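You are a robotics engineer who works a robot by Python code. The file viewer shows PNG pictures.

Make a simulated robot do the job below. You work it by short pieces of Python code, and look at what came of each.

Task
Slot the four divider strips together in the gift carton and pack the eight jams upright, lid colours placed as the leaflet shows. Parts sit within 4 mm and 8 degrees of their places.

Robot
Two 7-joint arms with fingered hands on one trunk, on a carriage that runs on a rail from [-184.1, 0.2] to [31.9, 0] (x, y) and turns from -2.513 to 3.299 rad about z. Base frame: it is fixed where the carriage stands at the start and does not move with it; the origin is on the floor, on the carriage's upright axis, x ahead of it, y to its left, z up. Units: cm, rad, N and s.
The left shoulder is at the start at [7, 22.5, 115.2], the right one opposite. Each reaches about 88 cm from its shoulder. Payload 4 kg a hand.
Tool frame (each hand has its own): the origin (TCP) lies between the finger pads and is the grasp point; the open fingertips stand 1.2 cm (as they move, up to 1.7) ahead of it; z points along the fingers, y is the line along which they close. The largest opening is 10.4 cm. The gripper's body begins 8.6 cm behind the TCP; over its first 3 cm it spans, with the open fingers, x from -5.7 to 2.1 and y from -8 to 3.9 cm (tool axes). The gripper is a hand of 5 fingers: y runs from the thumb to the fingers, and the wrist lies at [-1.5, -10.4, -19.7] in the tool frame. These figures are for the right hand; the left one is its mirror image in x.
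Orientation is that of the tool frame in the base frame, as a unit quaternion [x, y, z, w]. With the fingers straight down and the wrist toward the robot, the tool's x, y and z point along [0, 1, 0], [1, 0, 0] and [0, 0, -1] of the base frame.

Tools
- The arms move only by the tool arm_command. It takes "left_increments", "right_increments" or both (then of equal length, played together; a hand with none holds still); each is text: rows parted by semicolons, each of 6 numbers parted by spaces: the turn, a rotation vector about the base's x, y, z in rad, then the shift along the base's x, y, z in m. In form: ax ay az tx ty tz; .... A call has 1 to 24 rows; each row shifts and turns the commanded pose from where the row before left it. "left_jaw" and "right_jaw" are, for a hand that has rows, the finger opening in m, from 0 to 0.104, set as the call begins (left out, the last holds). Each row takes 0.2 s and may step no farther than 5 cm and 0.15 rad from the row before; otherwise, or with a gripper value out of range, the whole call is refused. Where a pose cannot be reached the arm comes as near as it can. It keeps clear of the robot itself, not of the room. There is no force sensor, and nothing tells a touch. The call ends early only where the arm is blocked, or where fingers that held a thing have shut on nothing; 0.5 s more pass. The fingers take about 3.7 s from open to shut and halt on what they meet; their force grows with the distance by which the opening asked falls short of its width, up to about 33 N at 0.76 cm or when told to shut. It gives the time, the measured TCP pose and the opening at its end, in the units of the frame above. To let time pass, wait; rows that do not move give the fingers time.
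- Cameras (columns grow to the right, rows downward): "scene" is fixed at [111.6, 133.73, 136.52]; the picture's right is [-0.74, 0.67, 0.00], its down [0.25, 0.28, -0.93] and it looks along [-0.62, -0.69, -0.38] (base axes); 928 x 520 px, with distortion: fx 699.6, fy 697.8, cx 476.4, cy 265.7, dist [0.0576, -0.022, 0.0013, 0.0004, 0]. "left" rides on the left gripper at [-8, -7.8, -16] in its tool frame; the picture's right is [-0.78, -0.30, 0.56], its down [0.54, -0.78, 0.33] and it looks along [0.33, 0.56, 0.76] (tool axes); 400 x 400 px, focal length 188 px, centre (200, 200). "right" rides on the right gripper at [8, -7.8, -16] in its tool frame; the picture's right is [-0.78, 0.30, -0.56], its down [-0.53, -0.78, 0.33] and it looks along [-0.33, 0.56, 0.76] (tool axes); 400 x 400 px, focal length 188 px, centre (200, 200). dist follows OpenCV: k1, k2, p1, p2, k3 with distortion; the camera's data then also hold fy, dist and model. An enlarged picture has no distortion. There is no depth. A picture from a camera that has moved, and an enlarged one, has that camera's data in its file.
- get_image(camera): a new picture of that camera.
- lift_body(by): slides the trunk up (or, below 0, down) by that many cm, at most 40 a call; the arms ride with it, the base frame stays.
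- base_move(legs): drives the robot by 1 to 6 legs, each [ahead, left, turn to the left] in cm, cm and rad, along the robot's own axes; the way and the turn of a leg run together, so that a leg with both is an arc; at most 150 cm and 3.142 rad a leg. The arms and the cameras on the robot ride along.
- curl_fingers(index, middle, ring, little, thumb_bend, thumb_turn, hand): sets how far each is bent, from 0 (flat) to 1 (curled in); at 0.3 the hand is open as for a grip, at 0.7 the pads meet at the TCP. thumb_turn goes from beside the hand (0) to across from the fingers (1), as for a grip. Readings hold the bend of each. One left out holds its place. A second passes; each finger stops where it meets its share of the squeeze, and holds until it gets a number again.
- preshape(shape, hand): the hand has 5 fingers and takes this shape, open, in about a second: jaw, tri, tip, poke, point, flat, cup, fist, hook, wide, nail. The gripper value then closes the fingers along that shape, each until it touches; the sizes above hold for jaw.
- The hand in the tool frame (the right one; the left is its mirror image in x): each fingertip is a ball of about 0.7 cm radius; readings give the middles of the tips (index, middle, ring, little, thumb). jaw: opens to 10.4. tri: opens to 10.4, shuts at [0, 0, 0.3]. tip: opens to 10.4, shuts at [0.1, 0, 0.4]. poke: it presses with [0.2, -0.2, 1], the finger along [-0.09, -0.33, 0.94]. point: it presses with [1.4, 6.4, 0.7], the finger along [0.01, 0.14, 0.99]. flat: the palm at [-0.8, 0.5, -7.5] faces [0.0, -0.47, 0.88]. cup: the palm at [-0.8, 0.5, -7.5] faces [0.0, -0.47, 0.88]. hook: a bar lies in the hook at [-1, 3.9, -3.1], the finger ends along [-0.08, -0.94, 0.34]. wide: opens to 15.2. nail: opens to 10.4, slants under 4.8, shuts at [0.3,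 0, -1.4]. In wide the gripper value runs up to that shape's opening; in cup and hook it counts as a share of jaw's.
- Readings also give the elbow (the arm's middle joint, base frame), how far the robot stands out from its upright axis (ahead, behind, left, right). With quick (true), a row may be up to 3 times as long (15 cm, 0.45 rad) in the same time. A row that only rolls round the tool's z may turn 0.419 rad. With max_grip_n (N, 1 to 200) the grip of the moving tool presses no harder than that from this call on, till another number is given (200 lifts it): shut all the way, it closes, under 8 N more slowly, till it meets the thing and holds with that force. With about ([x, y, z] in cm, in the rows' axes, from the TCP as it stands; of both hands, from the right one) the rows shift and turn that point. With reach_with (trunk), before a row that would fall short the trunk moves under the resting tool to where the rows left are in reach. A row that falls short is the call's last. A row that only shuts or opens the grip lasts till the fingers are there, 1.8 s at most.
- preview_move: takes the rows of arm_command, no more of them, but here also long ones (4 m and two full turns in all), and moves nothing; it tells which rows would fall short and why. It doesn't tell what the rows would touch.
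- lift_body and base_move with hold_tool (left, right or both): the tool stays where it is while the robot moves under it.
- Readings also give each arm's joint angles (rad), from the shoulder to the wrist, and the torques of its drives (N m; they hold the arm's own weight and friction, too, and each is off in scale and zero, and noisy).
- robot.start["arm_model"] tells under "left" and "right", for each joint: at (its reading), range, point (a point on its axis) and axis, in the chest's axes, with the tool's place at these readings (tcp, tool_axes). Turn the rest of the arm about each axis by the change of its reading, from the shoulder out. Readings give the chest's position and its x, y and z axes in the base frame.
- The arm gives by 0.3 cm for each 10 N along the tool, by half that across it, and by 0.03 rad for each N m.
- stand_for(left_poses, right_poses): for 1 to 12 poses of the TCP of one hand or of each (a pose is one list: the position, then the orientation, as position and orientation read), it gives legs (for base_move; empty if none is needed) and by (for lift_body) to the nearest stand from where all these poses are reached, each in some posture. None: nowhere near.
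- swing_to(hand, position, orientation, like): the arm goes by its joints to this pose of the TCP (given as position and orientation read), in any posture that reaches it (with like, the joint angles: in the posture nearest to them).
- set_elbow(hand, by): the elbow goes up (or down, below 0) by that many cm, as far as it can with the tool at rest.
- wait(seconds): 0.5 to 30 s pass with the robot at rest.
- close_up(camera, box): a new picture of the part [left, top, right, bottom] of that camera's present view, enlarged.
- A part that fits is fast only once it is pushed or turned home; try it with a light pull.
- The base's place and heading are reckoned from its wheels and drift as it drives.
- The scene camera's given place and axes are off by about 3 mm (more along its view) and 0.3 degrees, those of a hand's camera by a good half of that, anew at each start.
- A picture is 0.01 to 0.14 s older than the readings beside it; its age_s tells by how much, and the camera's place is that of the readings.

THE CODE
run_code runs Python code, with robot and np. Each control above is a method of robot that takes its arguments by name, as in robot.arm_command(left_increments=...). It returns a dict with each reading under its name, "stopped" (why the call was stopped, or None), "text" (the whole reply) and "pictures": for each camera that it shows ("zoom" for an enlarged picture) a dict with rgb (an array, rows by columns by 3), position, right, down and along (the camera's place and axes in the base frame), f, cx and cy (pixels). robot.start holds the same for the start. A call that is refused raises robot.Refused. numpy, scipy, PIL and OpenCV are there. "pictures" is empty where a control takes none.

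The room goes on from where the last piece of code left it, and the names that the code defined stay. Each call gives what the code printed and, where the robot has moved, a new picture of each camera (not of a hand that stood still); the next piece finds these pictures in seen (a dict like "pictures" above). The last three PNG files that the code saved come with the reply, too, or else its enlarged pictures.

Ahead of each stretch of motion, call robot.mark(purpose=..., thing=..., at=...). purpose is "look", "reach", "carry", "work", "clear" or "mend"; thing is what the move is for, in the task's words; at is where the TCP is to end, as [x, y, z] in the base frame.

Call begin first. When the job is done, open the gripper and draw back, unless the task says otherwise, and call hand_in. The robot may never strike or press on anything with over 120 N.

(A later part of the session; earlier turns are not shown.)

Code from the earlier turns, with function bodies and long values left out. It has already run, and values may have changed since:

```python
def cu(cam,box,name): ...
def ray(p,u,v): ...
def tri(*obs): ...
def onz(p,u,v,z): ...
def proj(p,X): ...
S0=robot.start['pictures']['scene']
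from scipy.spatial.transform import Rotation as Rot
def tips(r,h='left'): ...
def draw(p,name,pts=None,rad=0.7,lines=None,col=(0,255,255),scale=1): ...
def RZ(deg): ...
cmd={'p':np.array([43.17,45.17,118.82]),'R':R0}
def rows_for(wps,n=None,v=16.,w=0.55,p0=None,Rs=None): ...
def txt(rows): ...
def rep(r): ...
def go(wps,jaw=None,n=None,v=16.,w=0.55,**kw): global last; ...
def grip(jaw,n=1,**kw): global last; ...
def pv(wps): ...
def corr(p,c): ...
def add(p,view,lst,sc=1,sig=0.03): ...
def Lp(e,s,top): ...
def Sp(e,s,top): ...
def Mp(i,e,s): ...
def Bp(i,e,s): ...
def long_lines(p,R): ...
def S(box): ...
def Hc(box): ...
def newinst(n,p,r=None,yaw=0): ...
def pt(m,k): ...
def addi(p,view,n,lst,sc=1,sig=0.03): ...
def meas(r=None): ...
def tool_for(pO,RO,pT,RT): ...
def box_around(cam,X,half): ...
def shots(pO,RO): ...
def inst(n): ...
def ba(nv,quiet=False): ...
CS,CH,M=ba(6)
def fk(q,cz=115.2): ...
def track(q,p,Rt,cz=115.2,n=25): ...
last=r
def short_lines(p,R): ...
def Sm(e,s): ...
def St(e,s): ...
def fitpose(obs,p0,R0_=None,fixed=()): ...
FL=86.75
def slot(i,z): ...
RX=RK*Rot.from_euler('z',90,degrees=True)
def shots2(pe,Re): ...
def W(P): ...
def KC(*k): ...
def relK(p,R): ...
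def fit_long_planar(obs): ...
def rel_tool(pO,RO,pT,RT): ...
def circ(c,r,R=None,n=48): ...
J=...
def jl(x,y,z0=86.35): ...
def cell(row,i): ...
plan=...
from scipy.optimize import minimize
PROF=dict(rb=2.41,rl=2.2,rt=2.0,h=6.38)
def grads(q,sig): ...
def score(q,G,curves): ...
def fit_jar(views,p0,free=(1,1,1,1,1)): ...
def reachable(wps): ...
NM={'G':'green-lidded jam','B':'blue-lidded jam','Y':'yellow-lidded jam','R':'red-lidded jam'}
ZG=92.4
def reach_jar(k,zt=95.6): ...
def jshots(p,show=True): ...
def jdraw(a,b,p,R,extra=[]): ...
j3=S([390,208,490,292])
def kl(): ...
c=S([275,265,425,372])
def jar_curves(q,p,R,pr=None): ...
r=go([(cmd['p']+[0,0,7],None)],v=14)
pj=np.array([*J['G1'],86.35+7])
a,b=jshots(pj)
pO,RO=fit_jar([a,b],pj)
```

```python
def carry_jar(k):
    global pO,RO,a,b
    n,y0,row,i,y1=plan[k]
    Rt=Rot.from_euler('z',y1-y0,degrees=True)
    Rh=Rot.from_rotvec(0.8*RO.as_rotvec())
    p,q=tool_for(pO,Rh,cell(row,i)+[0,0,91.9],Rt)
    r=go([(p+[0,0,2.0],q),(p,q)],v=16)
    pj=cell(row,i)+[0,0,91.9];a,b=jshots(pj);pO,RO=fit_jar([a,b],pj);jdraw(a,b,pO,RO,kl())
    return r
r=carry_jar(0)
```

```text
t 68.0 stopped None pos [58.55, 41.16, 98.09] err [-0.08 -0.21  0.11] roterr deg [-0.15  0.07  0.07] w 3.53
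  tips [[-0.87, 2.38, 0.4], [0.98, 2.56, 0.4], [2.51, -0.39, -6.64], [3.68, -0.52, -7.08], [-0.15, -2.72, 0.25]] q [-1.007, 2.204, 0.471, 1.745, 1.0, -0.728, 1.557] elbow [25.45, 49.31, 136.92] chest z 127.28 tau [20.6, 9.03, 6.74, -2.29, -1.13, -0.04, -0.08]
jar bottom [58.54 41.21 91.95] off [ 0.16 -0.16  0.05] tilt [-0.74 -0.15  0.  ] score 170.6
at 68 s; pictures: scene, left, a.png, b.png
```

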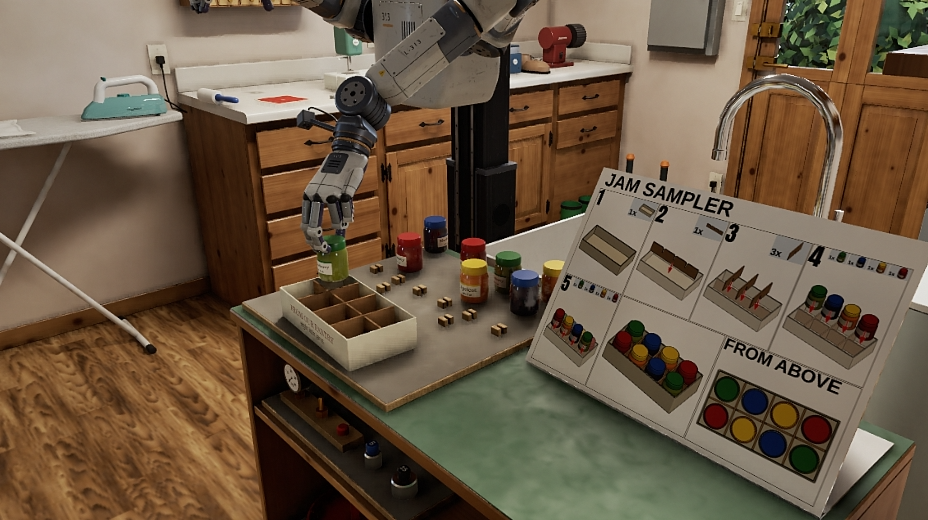

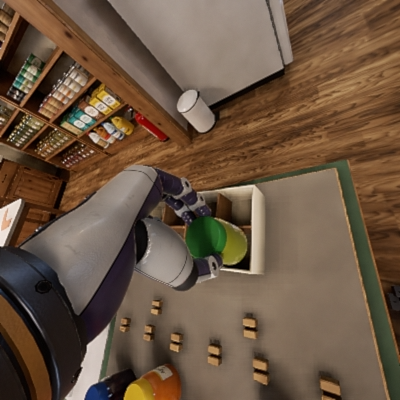

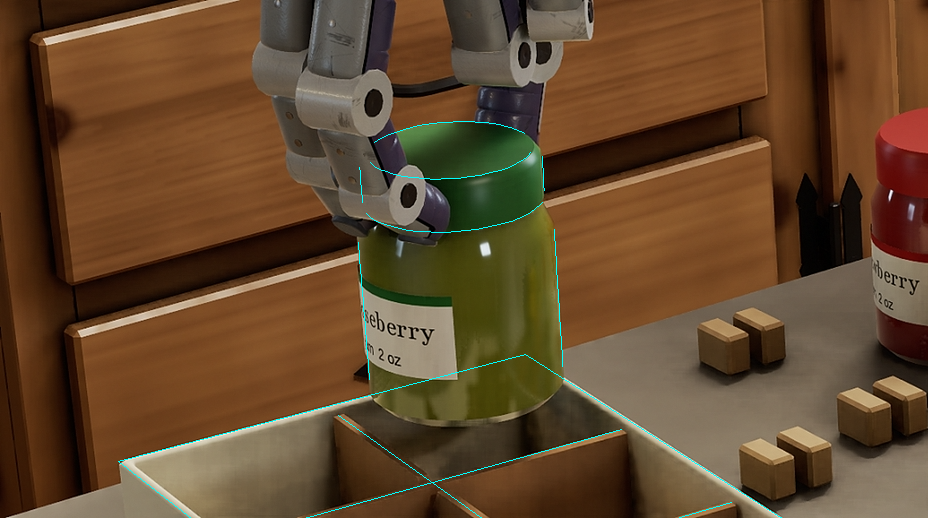

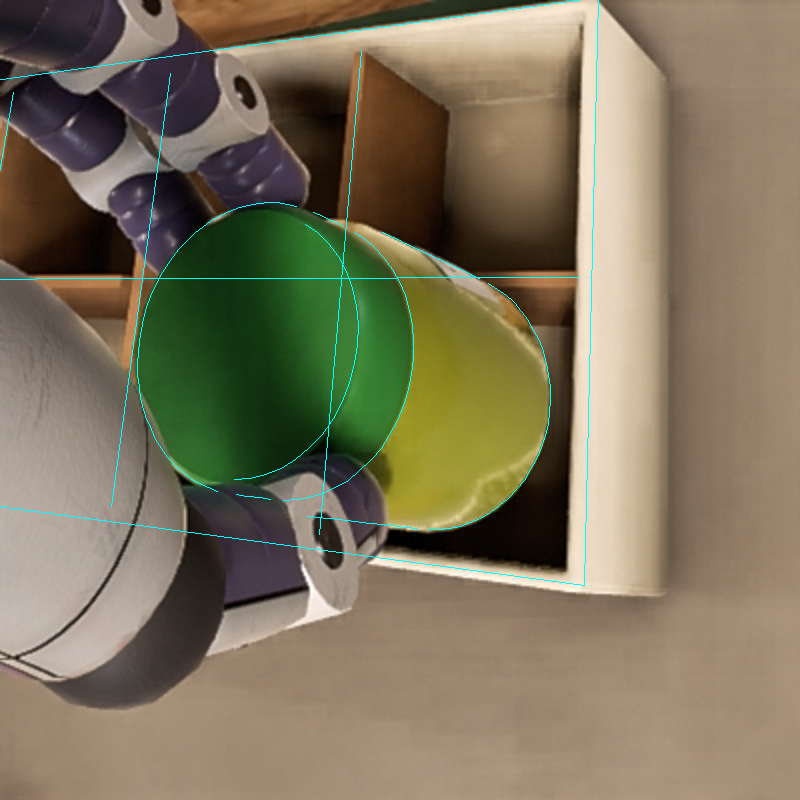

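```python
def lower_jar(k,zb=86.76):
    global pO,RO,a,b
    n,y0,row,i,y1=plan[k]
    Rh=Rot.from_rotvec(0.7*RO.as_rotvec())
    p,q=rel_tool(pO,Rh,cell(row,i)+[0,0,91.65],Rot.identity())
    r=go([(p,q),(p+[0,0,zb-91.65],q)],n=10)
    pj=cell(row,i)+[0,0,FL];a,b=jshots(pj);pO,RO=fit_lid([a,b],pj);jdraw(a,b,pO,RO,kl())
    return r
def fit_lid(views,p0):
    def cv_(q,p): return jar_curves(q,p,Rot.identity())[2:4]+[c for j,c in enumerate(jar_curves(q,p,Rot.identity())[4:]) if not(q['rgb'].shape[1]==400 and j==1)]
    best=[np.zeros(3)]+[np.random.RandomState(k).randn(3) for k in range(3)]
    for sg in(0.08,0.03):
        Gs=[grads(q,max(1,sg*q['f']/((p0-q['position'])@q['along']))) for q in views]
        f=lambda y:-sum(score(q,G,cv_(q,p0+0.1*y)) for q,G in zip(views,Gs))+0.2*y@y
        rs=sorted([minimize(f,y,method='Nelder-Mead',options=dict(initial_simplex=np.r_[[y],y+np.eye(3)*sg*8],xatol=0.03,fatol=0.03,maxfev=120)) for y in best],key=lambda s:s.fun)
        best=[s.x for s in rs[:2]]
    p=p0+0.1*best[0];print('lid off',p-p0,'score',round(-rs[0].fun,1));return p,Rot.identity()
r=lower_jar(0)
```

```text
t 70.4 stopped None pos [58.42, 41.15, 92.88] err [-0.06 -0.32  0.09] roterr deg [ 0.1  -0.11 -0.  ] w 3.49
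  tips [[-0.87, 2.38, 0.4], [0.98, 2.56, 0.4], [2.51, -0.39, -6.64], [3.68, -0.52, -7.08], [-0.15, -2.72, 0.25]] q [-1.141, 2.258, 0.454, 1.695, 0.852, -0.667, 1.731] elbow [28.08, 48.29, 134.91] chest z 127.27 tau [19.6, 8.16, 5.62, -2.31, -0.65, -0.01, -0.13]
lid off [-0.06 -0.11 -0.01] score 78.6
at 70 s; pictures: scene, left, a.png, b.png
```

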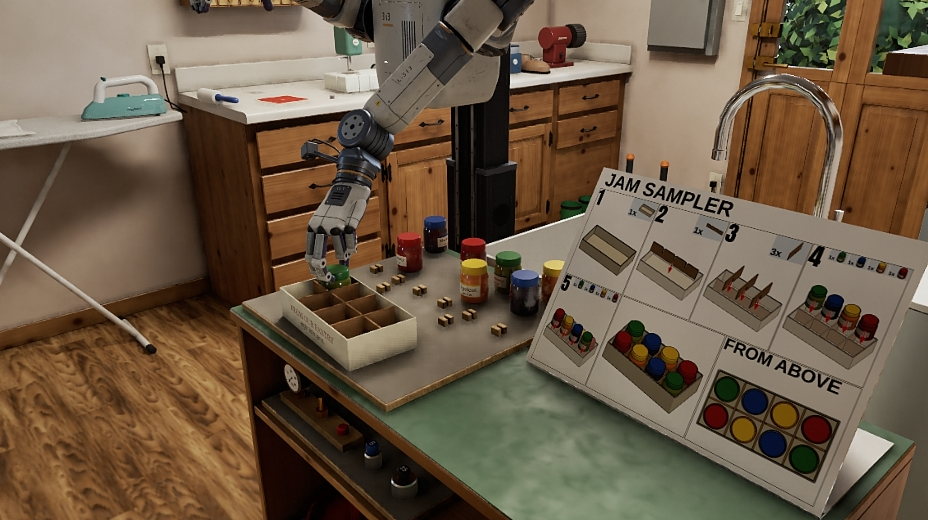

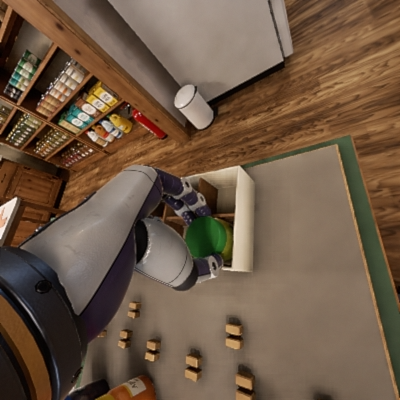

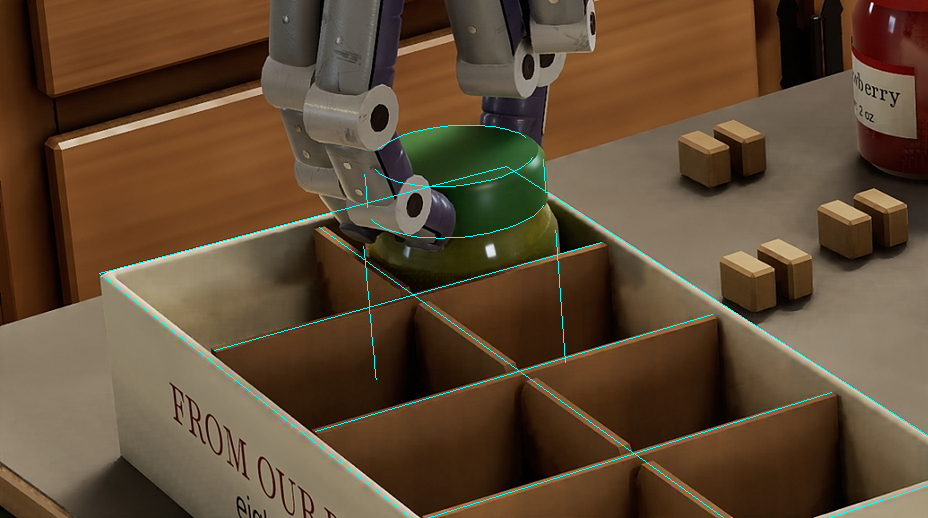

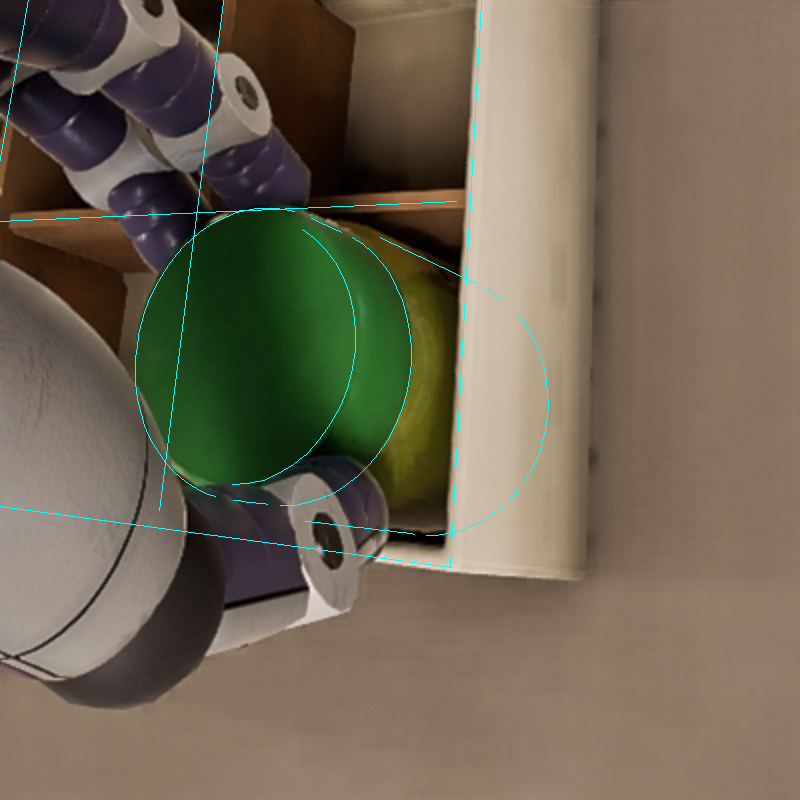

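```python
def release(k,w=5.6):
    robot.mark(purpose='clear',thing=NM[plan[k][0][0]],at=[*cmd['p'][:2].tolist(),96.0])
    return grip(w)
r=release(0)
pj=cell(0,0)+[0,0,FL];a,b=jshots(pj);pO,RO=fit_lid([a,b],pj)
plan[1]=('B1',-52,0,1,0)
r=reach_jar(1,96)
pj=np.array([*J['B1'],86.35]);a,b=jshots(pj);pO,RO=fit_jar([a,b],pj,(1,1,0,0,0));jdraw(a,b,pO,RO)
```

```text
t 71.8 stopped None pos [58.42, 41.16, 92.86] err [-0.06 -0.31  0.07] roterr deg [ 0.1  -0.11 -0.  ] w 5.73
  tips [[-0.76, 3.45, 0.39], [0.95, 3.5, 0.38], [2.5, -0.69, -5.62], [3.66, -0.77, -6.4], [0.01, -3.56, 0.3]] q [-1.141, 2.258, 0.454, 1.695, 0.852, -0.667, 1.731] elbow [28.08, 48.29, 134.91] chest z 127.26 tau [20.04, 7.43, 5.75, -2.28, -0.81, -0.09, -0.12]
lid off [ 0.05 -0.09 -0.04] score 81.2
every row is in reach
t 75.7 stopped None pos [29.31, 31.11, 92.44] err [-0.06 -0.24  0.04] roterr deg [-0.18 -0.18  0.07] w 5.85
  tips [[-0.81, 3.63, 0.43], [0.84, 3.66, 0.42], [2.49, -0.7, -5.51], [3.6, -0.77, -6.25], [-0.05, -3.64, 0.33]] q [-0.243, 1.944, -0.684, 2.358, 0.333, -0.024, 0.777] elbow [11.03, 54.76, 137.76] chest z 127.29 tau [7.73, 17.41, 3.72, 2.4, -0.28, 0.5, -0.11]
jar bottom [29.5  31.43 86.35] off [0.13 0.08 0.  ] tilt [0. 0. 0.] score 167.7
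at 76 s; pictures: scene, left, a.png, b.png
```

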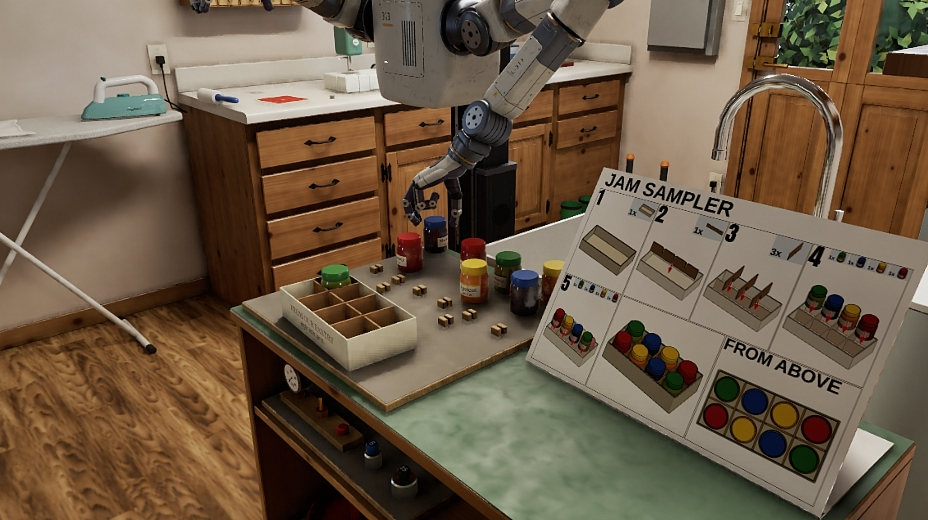

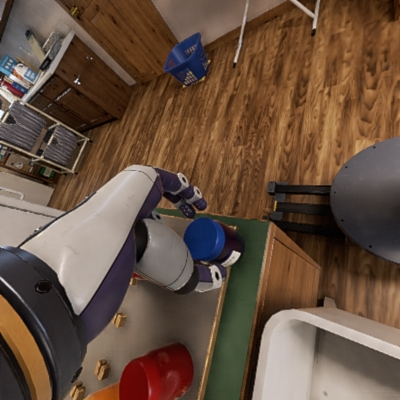

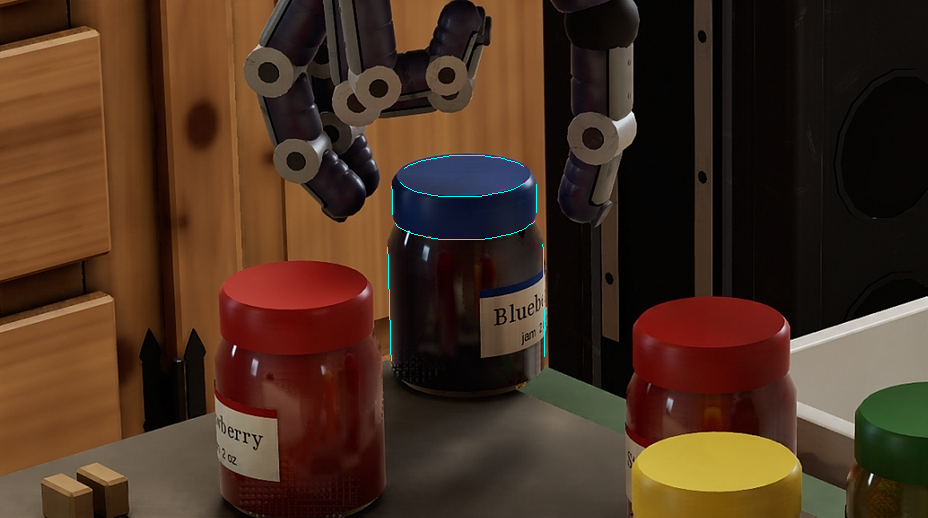

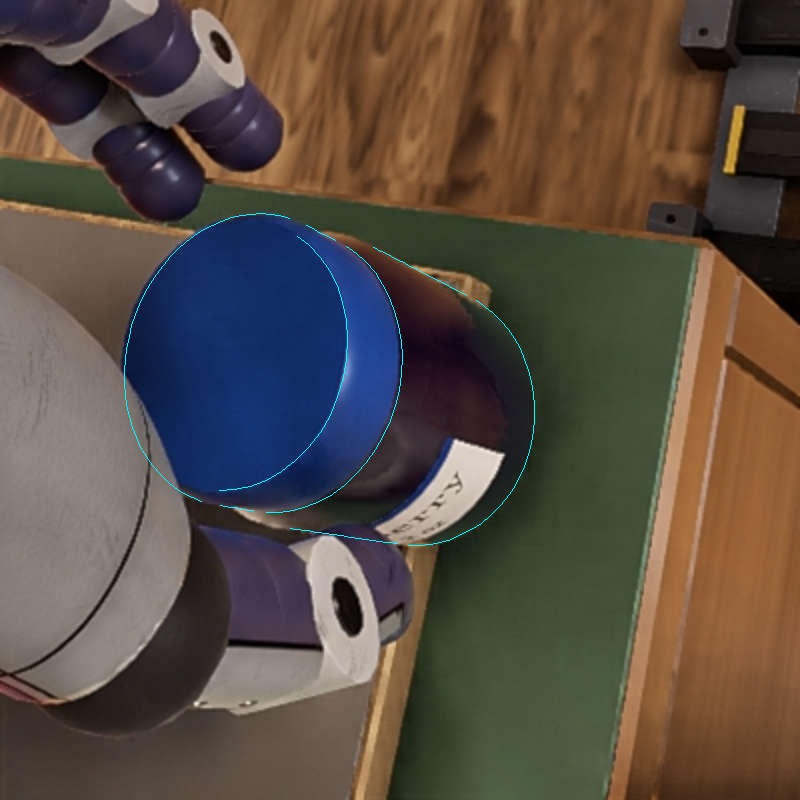

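```python
def pick_jar(k,lift=7.5):
    global pO,RO,a,b
    n,y0,row,i,y1=plan[k]
    d=(pO-meas()[0])*[1,1,0];print('shift',d);assert np.linalg.norm(d)<0.6
    if np.linalg.norm(d)>0.17: r=go([(cmd['p']+d,None)],jaw=0,n=2,max_grip_n=16)
    else: r=grip(0,max_grip_n=16)
    if r['left_gripper_width']>3.9: r=grip(0,max_grip_n=16)
    assert 3.2<r['left_gripper_width']<4.0
    robot.mark(purpose='carry',thing=NM[n[0]],at=(cell(row,i)+[0,0,92.8]).tolist())
    r=go([(cmd['p']+[0,0,lift],None)],v=14)
    pj=pO+[0,0,lift];a,b=jshots(pj);pO,RO=fit_jar([a,b],pj);jdraw(a,b,pO,RO)
    print('in hand',meas()[1].inv().apply(pO-meas()[0]))
pick_jar(1)
```

```text
shift [ 0.19  0.32 -0.  ]
t 76.6 stopped None pos [29.62, 31.45, 92.28] err [ 0.06 -0.22 -0.12] roterr deg [-0.18 -0.18  0.07] w 3.96
  tips [[-0.85, 2.75, 0.37], [0.91, 2.62, 0.38], [2.49, -0.7, -5.51], [3.6, -0.77, -6.25], [0.04, -2.85, 0.29]] q [-0.253, 1.951, -0.672, 2.346, 0.339, -0.009, 0.78] elbow [11.31, 54.03, 138.09] chest z 127.29 tau [7.17, 18.28, 4.01, 2.16, -0.18, 0.35, -0.12]
t 77.4 stopped None pos [29.61, 31.48, 92.25] err [ 0.05 -0.19 -0.15] roterr deg [-0.18 -0.18  0.07] w 3.61
  tips [[-0.86, 2.52, 0.39], [0.9, 2.37, 0.41], [2.47, -0.71, -6.04], [3.58, -0.63, -6.61], [-0.03, -2.72, 0.27]] q [-0.253, 1.951, -0.672, 2.346, 0.337, -0.009, 0.778] elbow [11.3, 54.28, 138.21] chest z 127.29 tau [7.38, 17.4, 4.22, 2.56, -0.17, 0.51, -0.09]
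t 78.8 stopped None pos [29.56, 31.39, 100.01] err [ 0.   -0.28  0.11] roterr deg [-0.18 -0.18  0.07] w 3.52
  tips [[-0.8, 2.49, 0.43], [1.03, 2.31, 0.35], [2.47, -0.44, -6.65], [3.65, -0.52, -7.09], [-0.03, -2.72, 0.27]] q [-0.079, 2.227, -0.731, 2.452, 0.426, 0.138, 0.864] elbow [9.85, 50.27, 146.61] chest z 127.29 tau [6.85, 16.67, 4.14, 0.33, 0.01, 0.57, -0.08]
jar bottom [29.52 31.47 94.02] off [0.02 0.04 0.17] tilt [ 0.13 -0.7   0.  ] score 183.1
in hand [ 0.02 -0.12  5.99]
at 79 s; pictures: scene, left, a.png, b.png
```

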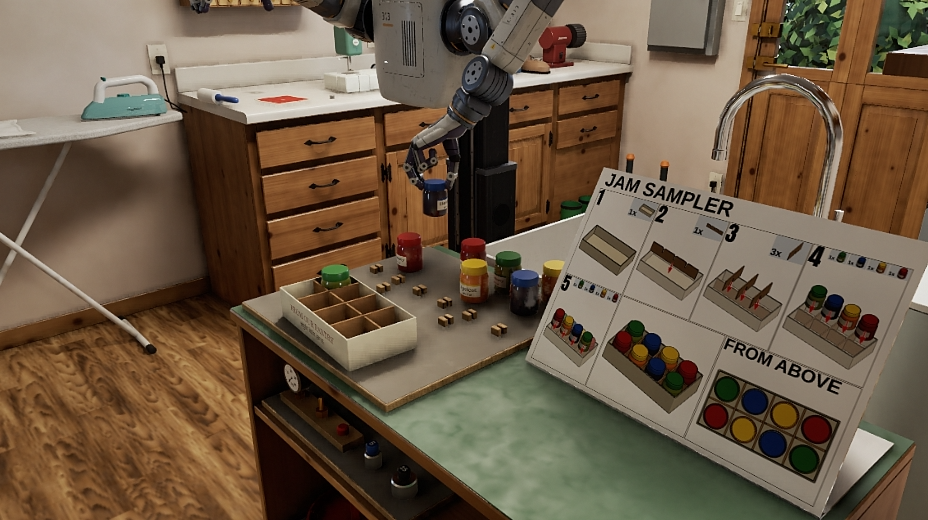

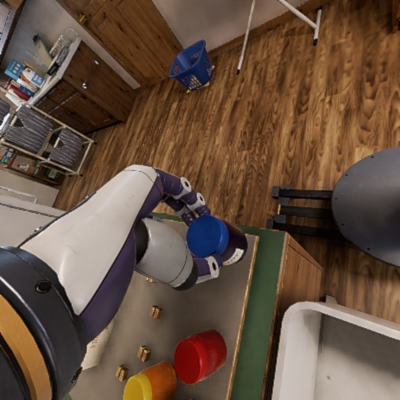

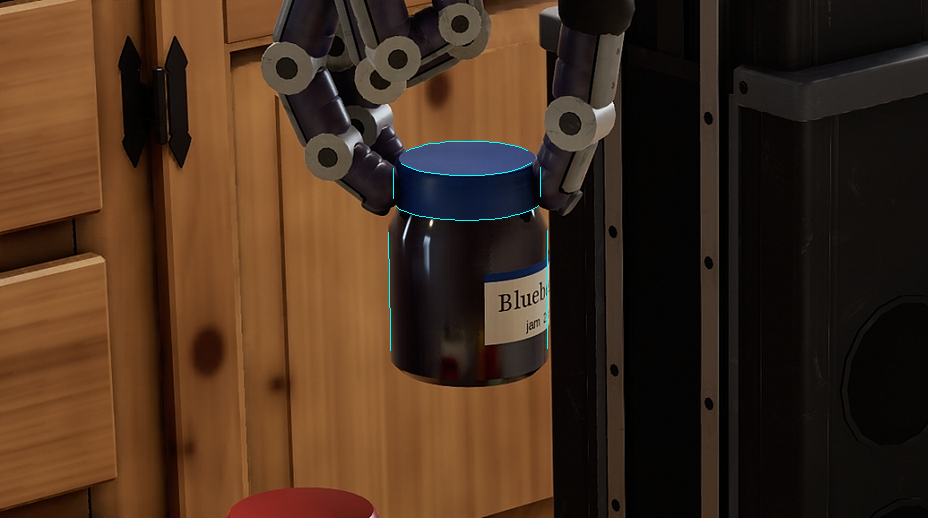

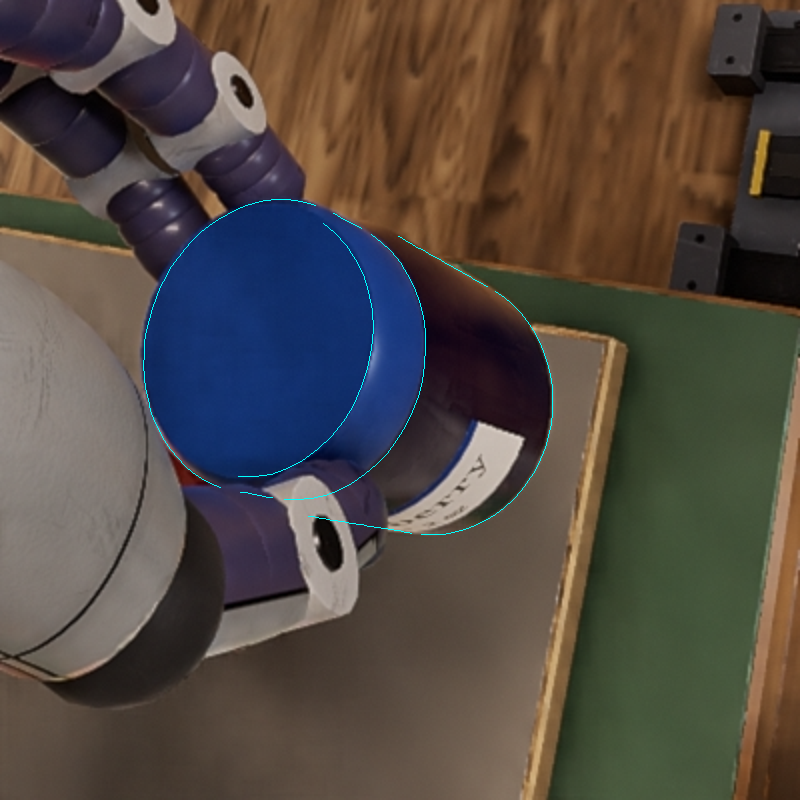

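```python
BIAS=np.array([0.03,0.2,-0.07])
def carry_jar(k,zh=91.9):
    global pO,RO,a,b
    n,y0,row,i,y1=plan[k]
    D=Rot.from_euler('z',y1-y0,degrees=True)*Rot.from_rotvec(0.8*RO.as_rotvec()).inv()
    p=cell(row,i)+[0,0,zh]+D.apply(meas()[0]-pO)+BIAS;q=D*cmd['R']
    wps=[(p+[0,0,94.5-zh],q),(p,q)]
    assert reachable(wps+[(p-[0,0,zh-86.7],q)])
    r=go(wps,v=17)
    pj=cell(row,i)+[0,0,zh];a,b=jshots(pj);pO,RO=fit_jar([a,b],pj);jdraw(a,b,pO,RO,kl())
    return r
r=carry_jar(1)
```

```text
every row is in reach
t 81.9 stopped None pos [59.05, 46.91, 97.71] err [ 0.13 -0.12 -0.11] roterr deg [-0.06 -0.02  0.  ] w 3.52
  tips [[-0.8, 2.49, 0.43], [1.03, 2.31, 0.35], [2.47, -0.44, -6.65], [3.65, -0.52, -7.09], [-0.03, -2.72, 0.27]] q [-0.887, 2.454, -0.108, 1.546, 0.965, 0.106, 1.496] elbow [28.59, 44.26, 142.06] chest z 127.29 tau [20.61, 11.11, 3.66, -5.6, -0.11, 0.16, -0.13]
jar bottom [58.85 46.87 91.84] off [ 0.08  0.08 -0.06] tilt [-0.13  0.13  0.  ] score 185.7
at 82 s; pictures: scene, left, a.png, b.png
```

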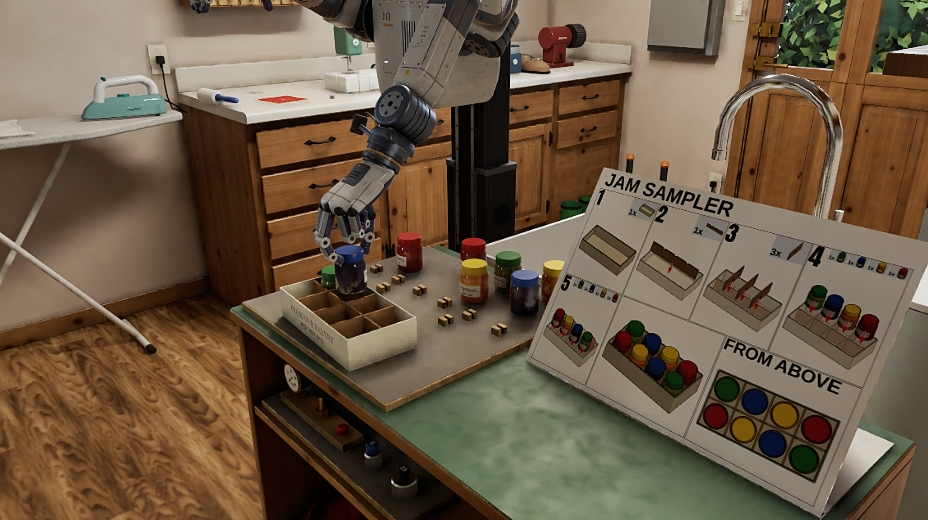

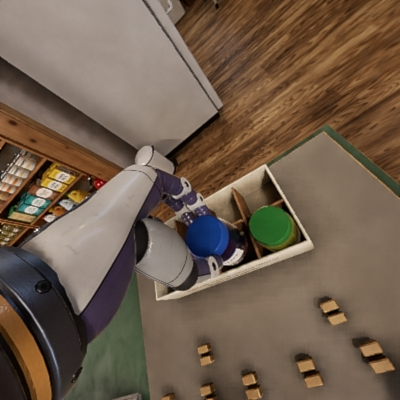

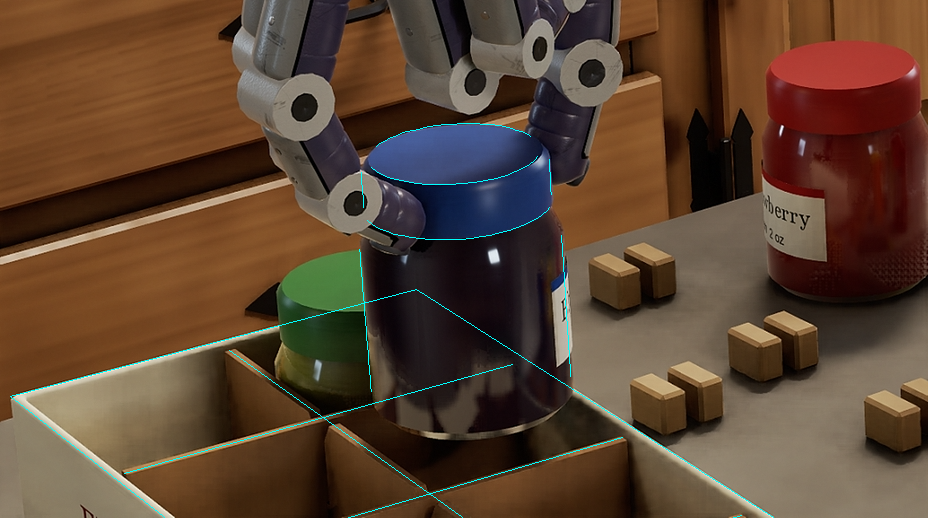

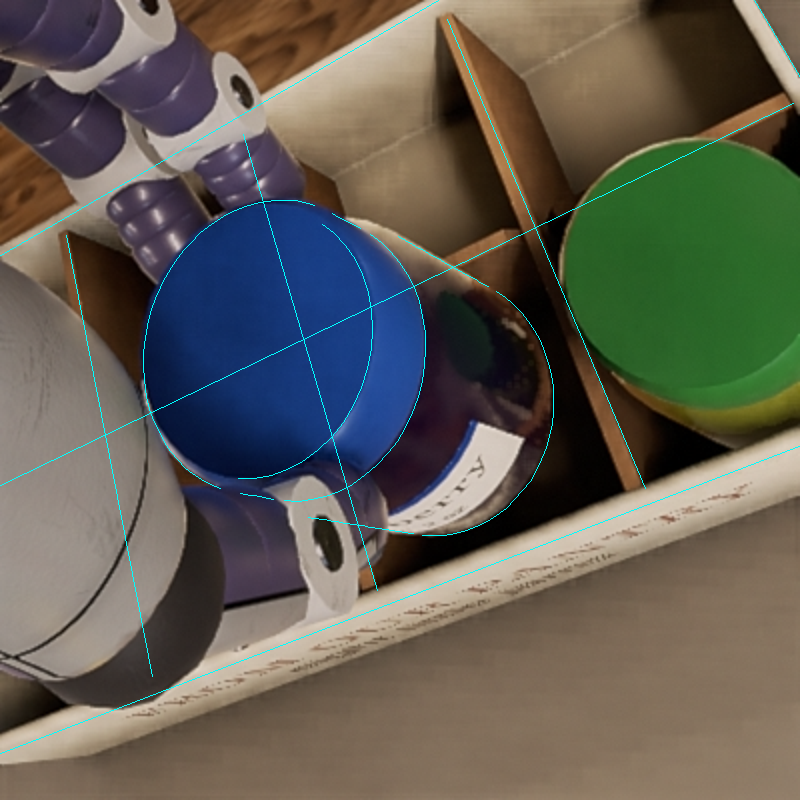

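```python
pO=pO-[0.03,0.08,0]
r=lower_jar(1)
```

```text
t 84.2 stopped None pos [58.88, 46.76, 92.74] err [ 0.02 -0.26 -0.  ] roterr deg [-0.07  0.15 -0.  ] w 3.45
  tips [[-0.87, 2.45, 0.45], [0.86, 2.42, 0.34], [2.47, -0.44, -6.65], [3.65, -0.52, -7.09], [-0.03, -2.72, 0.27]] q [-1.042, 2.328, 0.082, 1.492, 0.923, 0.007, 1.408] elbow [28.3, 46.95, 137.54] chest z 127.29 tau [20.65, 9.69, 4.07, -4.61, -0.15, 0.13, -0.1]
lid off [ 0.12 -0.03  0.04] score 98.7
at 84 s; pictures: scene, left, a.png, b.png
```

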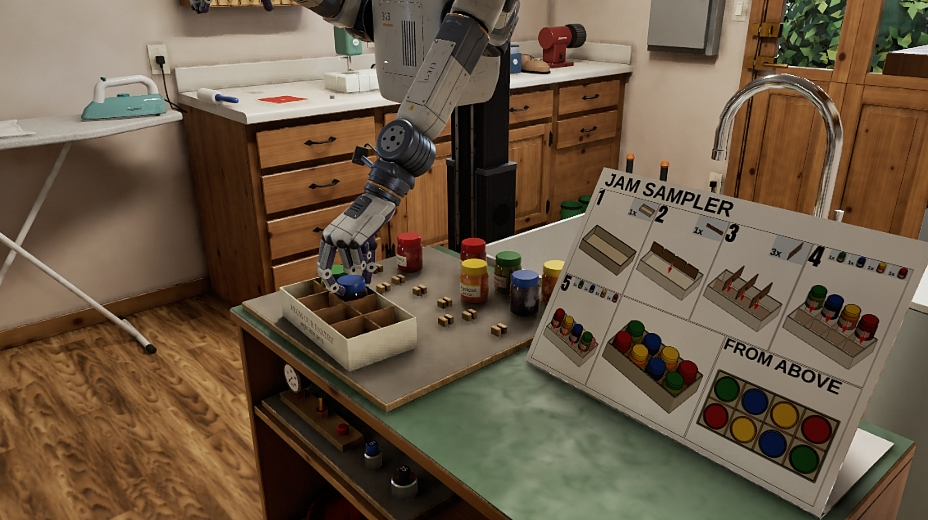

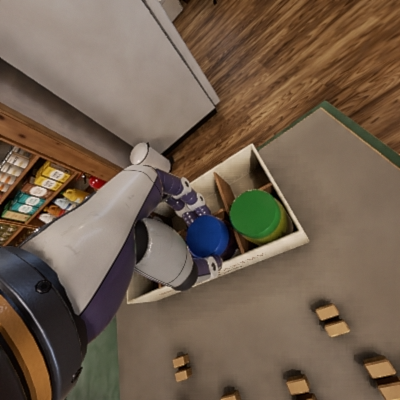

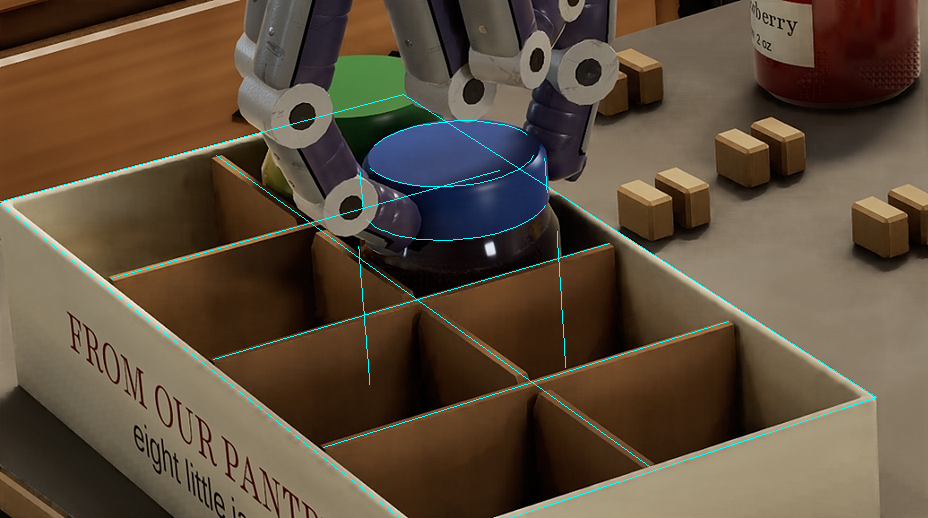

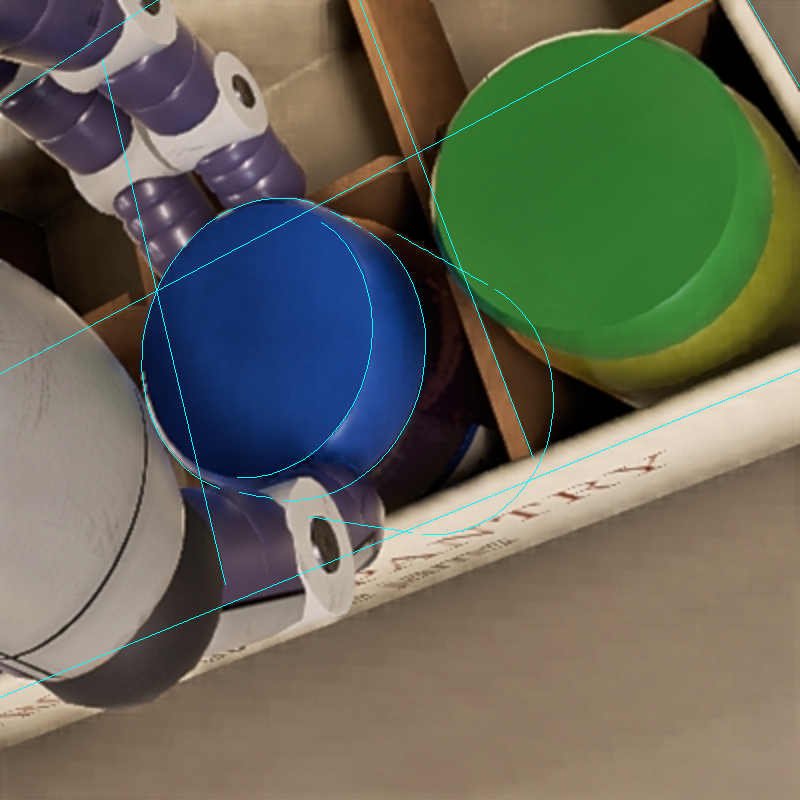

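```python
def reach_jar(k,zt=96):
    global pO,RO,a,b
    n,y0,row,i,y1=plan[k];x,y=J[n][0]+0.08,J[n][1]+0.2
    wps=[(np.r_[cmd['p'][:2],zt],None),((x,y,zt),RZ(y0)),((x,y,ZG),RZ(y0))]
    assert reachable(wps+[((x,y,99.9),RZ(y0)),(cell(row,i)+[0,0,100.5],RZ(y1)),(cell(row,i)+[0,0,92.8],RZ(y1))])
    robot.mark(purpose='reach',thing=NM[n[0]],at=[x,y,ZG])
    r=go(wps,jaw=5.8 if abs(last['left_gripper_width']-5.8)>0.25 else None,v=17)
    pj=np.array([*J[n],86.35]);a,b=jshots(pj);pO,RO=fit_jar([a,b],pj,(1,1,0,0,0));jdraw(a,b,pO,RO)
    return r
r=release(1,5.8)
r=reach_jar(2)
c=S([275,255,425,362]);draw(c,'c.png',lines=kl()+[circ(cell(0,i)+[0,0,FL+6.45],2.0) for i in(0,1)])
assert r['stopped'] is None
pick_jar(2)
```

```text
t 85.7 stopped None pos [58.85, 46.76, 92.78] err [-0.01 -0.26  0.04] roterr deg [-0.07  0.15 -0.  ] w 5.82
  tips [[-0.96, 3.6, 0.42], [0.75, 3.59, 0.46], [2.57, -0.68, -5.55], [3.65, -0.84, -6.2], [-0.01, -3.72, 0.28]] q [-1.042, 2.328, 0.082, 1.494, 0.923, 0.007, 1.408] elbow [28.3, 46.95, 137.54] chest z 127.29 tau [19.94, 10.63, 4.12, -3.99, -0.16, 0.12, -0.1]
every row is in reach
t 88.6 stopped None pos [39.44, 53.84, 92.26] err [ 0.09 -0.18 -0.14] roterr deg [-0.25  0.03 -0.09] w 5.82
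  tips [[-0.96, 3.6, 0.42], [0.75, 3.59, 0.46], [2.56, -0.7, -5.45], [3.57, -0.82, -6.26], [-0.01, -3.72, 0.28]] q [0.026, 1.871, -0.817, 1.998, 0.463, -0.468, 1.674] elbow [8.03, 55.3, 135.89] chest z 127.13 tau [7.34, 22.23, 6.0, -0.66, -0.59, -0.06, -0.12]
jar bottom [39.34 53.87 86.35] off [0.07 0.05 0.  ] tilt [0. 0. 0.] score 156.9
shift [-0.1   0.03 -0.  ]
t 90.3 stopped None pos [39.47, 53.85, 92.23] err [ 0.12 -0.17 -0.17] roterr deg [-0.25  0.03 -0.09] w 3.59
  tips [[-0.93, 2.39, 0.4], [0.85, 2.41, 0.43], [2.48, -0.64, -6.09], [3.61, -0.81, -6.66], [0.01, -2.84, 0.3]] q [0.026, 1.871, -0.817, 1.997, 0.463, -0.468, 1.674] elbow [8.03, 55.3, 135.89] chest z 127.13 tau [8.11, 23.19, 5.88, -0.28, -0.67, 0.0, -0.1]
t 91.9 stopped None pos [39.49, 53.79, 100.01] err [ 0.14 -0.23  0.11] roterr deg [-0.51  0.05  0.  ] w 3.41
  tips [[-0.93, 2.39, 0.4], [0.85, 2.41, 0.43], [2.49, -0.52, -6.46], [3.72, -0.52, -6.94], [0.08, -2.9, 0.33]] q [0.0, 2.131, -0.763, 2.08, 0.648, -0.356, 1.674] elbow [8.4, 52.21, 144.22] chest z 127.15 tau [8.8, 22.71, 5.49, -2.58, -0.49, 0.05, -0.11]
jar bottom [39.35 53.73 94.05] off [ 0.01 -0.14  0.2 ] tilt [-0.77 -0.15  0.  ] score 165.2
in hand [ 0.05 -0.13  5.96]
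at 92 s; pictures: scene, left, c.png, a.png, b.png
```

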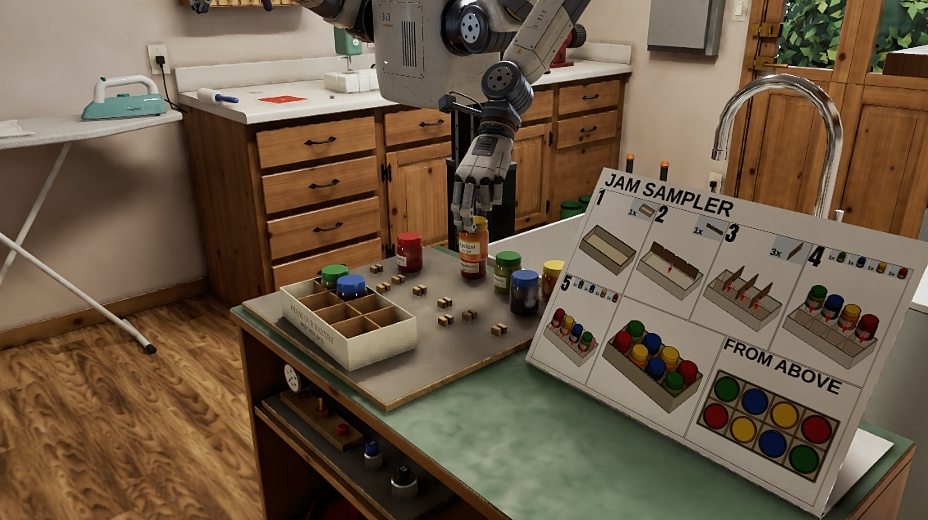

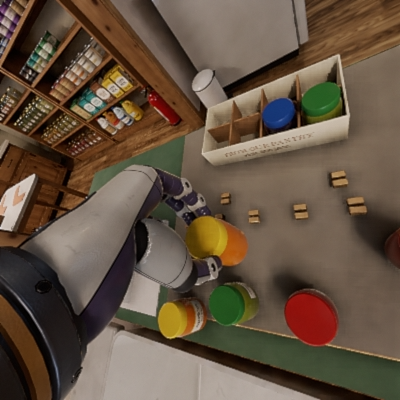

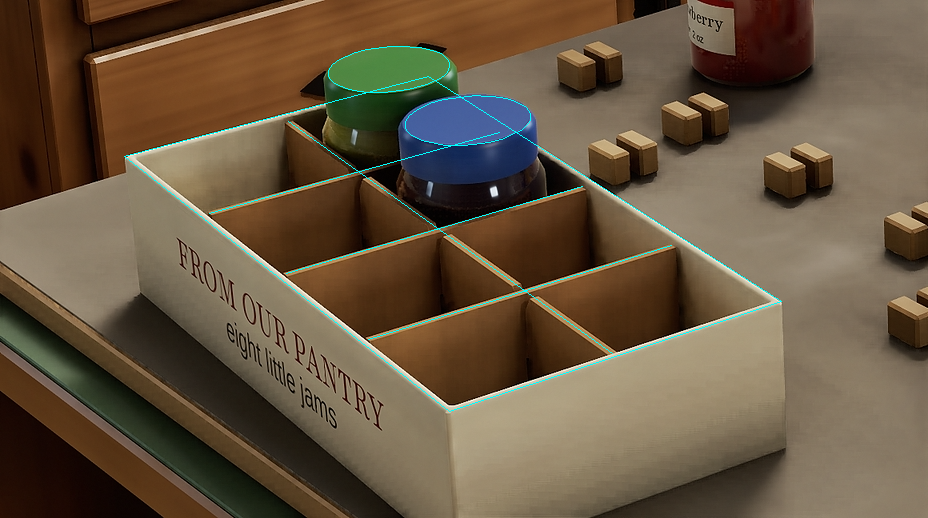

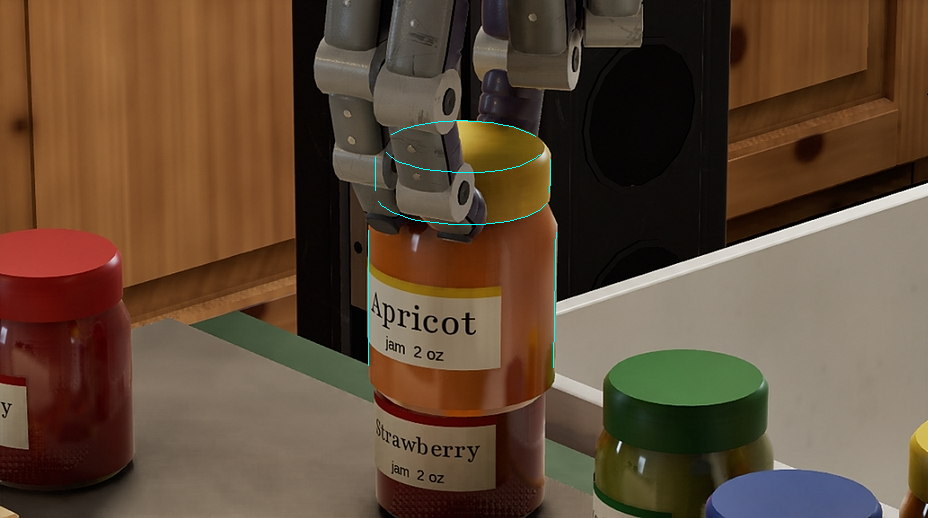

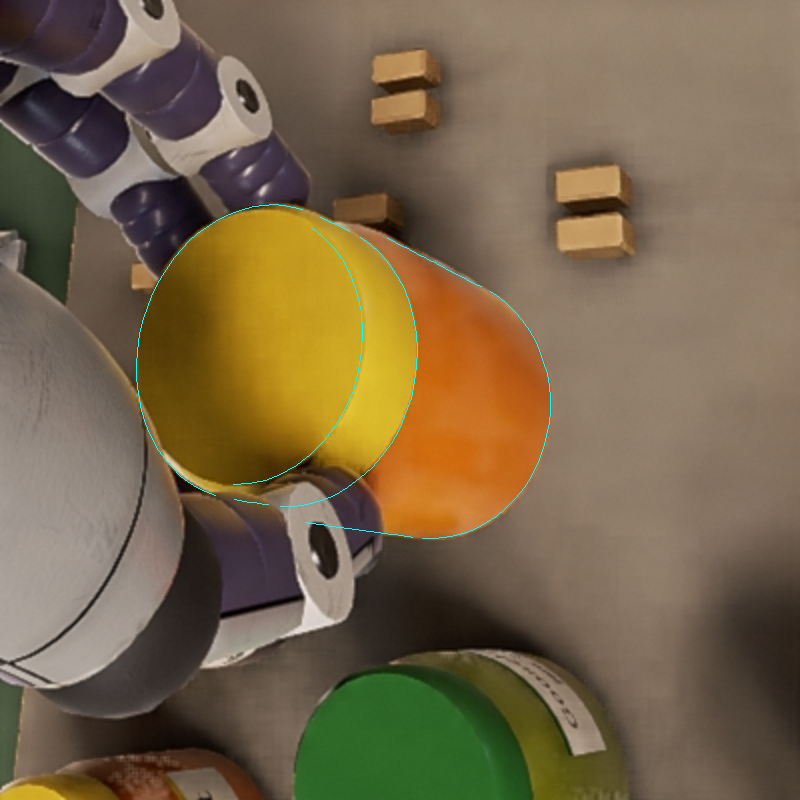

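```python
BIAS=np.array([-0.03,0.2,-0.03])
def place_jar(k):
    n,y0,row,i,y1=plan[k]
    r=carry_jar(k)
    draw(b,'c.png',lines=jar_curves(b,pO,RO)+kl(),scale=2)
    d=pO-cell(row,i)-[0,0,91.9]
    if r['stopped'] is None and np.linalg.norm(d)<0.3 and np.degrees(RO.magnitude())<1.5: lower_jar(k)
    else: print('NOT lowered')
place_jar(2)
```

```text
every row is in reach
t 94.1 stopped None pos [59.42, 52.23, 97.97] err [ 0.12 -0.25  0.14] roterr deg [-0.33  0.11 -0.09] w 3.41
  tips [[-0.93, 2.39, 0.4], [0.85, 2.41, 0.43], [2.49, -0.52, -6.46], [3.72, -0.52, -6.94], [0.08, -2.9, 0.33]] q [-0.899, 2.342, 0.028, 1.504, 1.297, -0.271, 1.377] elbow [26.48, 47.08, 140.35] chest z 127.29 tau [21.28, 12.08, 4.41, -4.99, -0.6, 0.11, -0.06]
jar bottom [59.31 52.26 92.  ] off [ 0.14 -0.02  0.1 ] tilt [-0.45  0.15  0.  ] score 180.0
t 96.4 stopped None pos [59.26, 52.27, 92.57] err [ 0.11 -0.19 -0.02] roterr deg [-0.32 -0.13  0.  ] w 3.41
  tips [[-0.94, 2.33, 0.36], [0.7, 2.29, 0.52], [2.49, -0.52, -6.46], [3.72, -0.52, -6.94], [0.08, -2.9, 0.33]] q [-1.079, 2.253, 0.195, 1.459, 1.011, -0.321, 1.566] elbow [27.22, 48.71, 135.73] chest z 127.3 tau [18.85, 10.74, 4.48, -4.01, -0.41, 0.15, -0.12]
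lid off [-0.09  0.    0.03] score 81.3
at 96 s; pictures: scene, left, c.png, a.png, b.png
```

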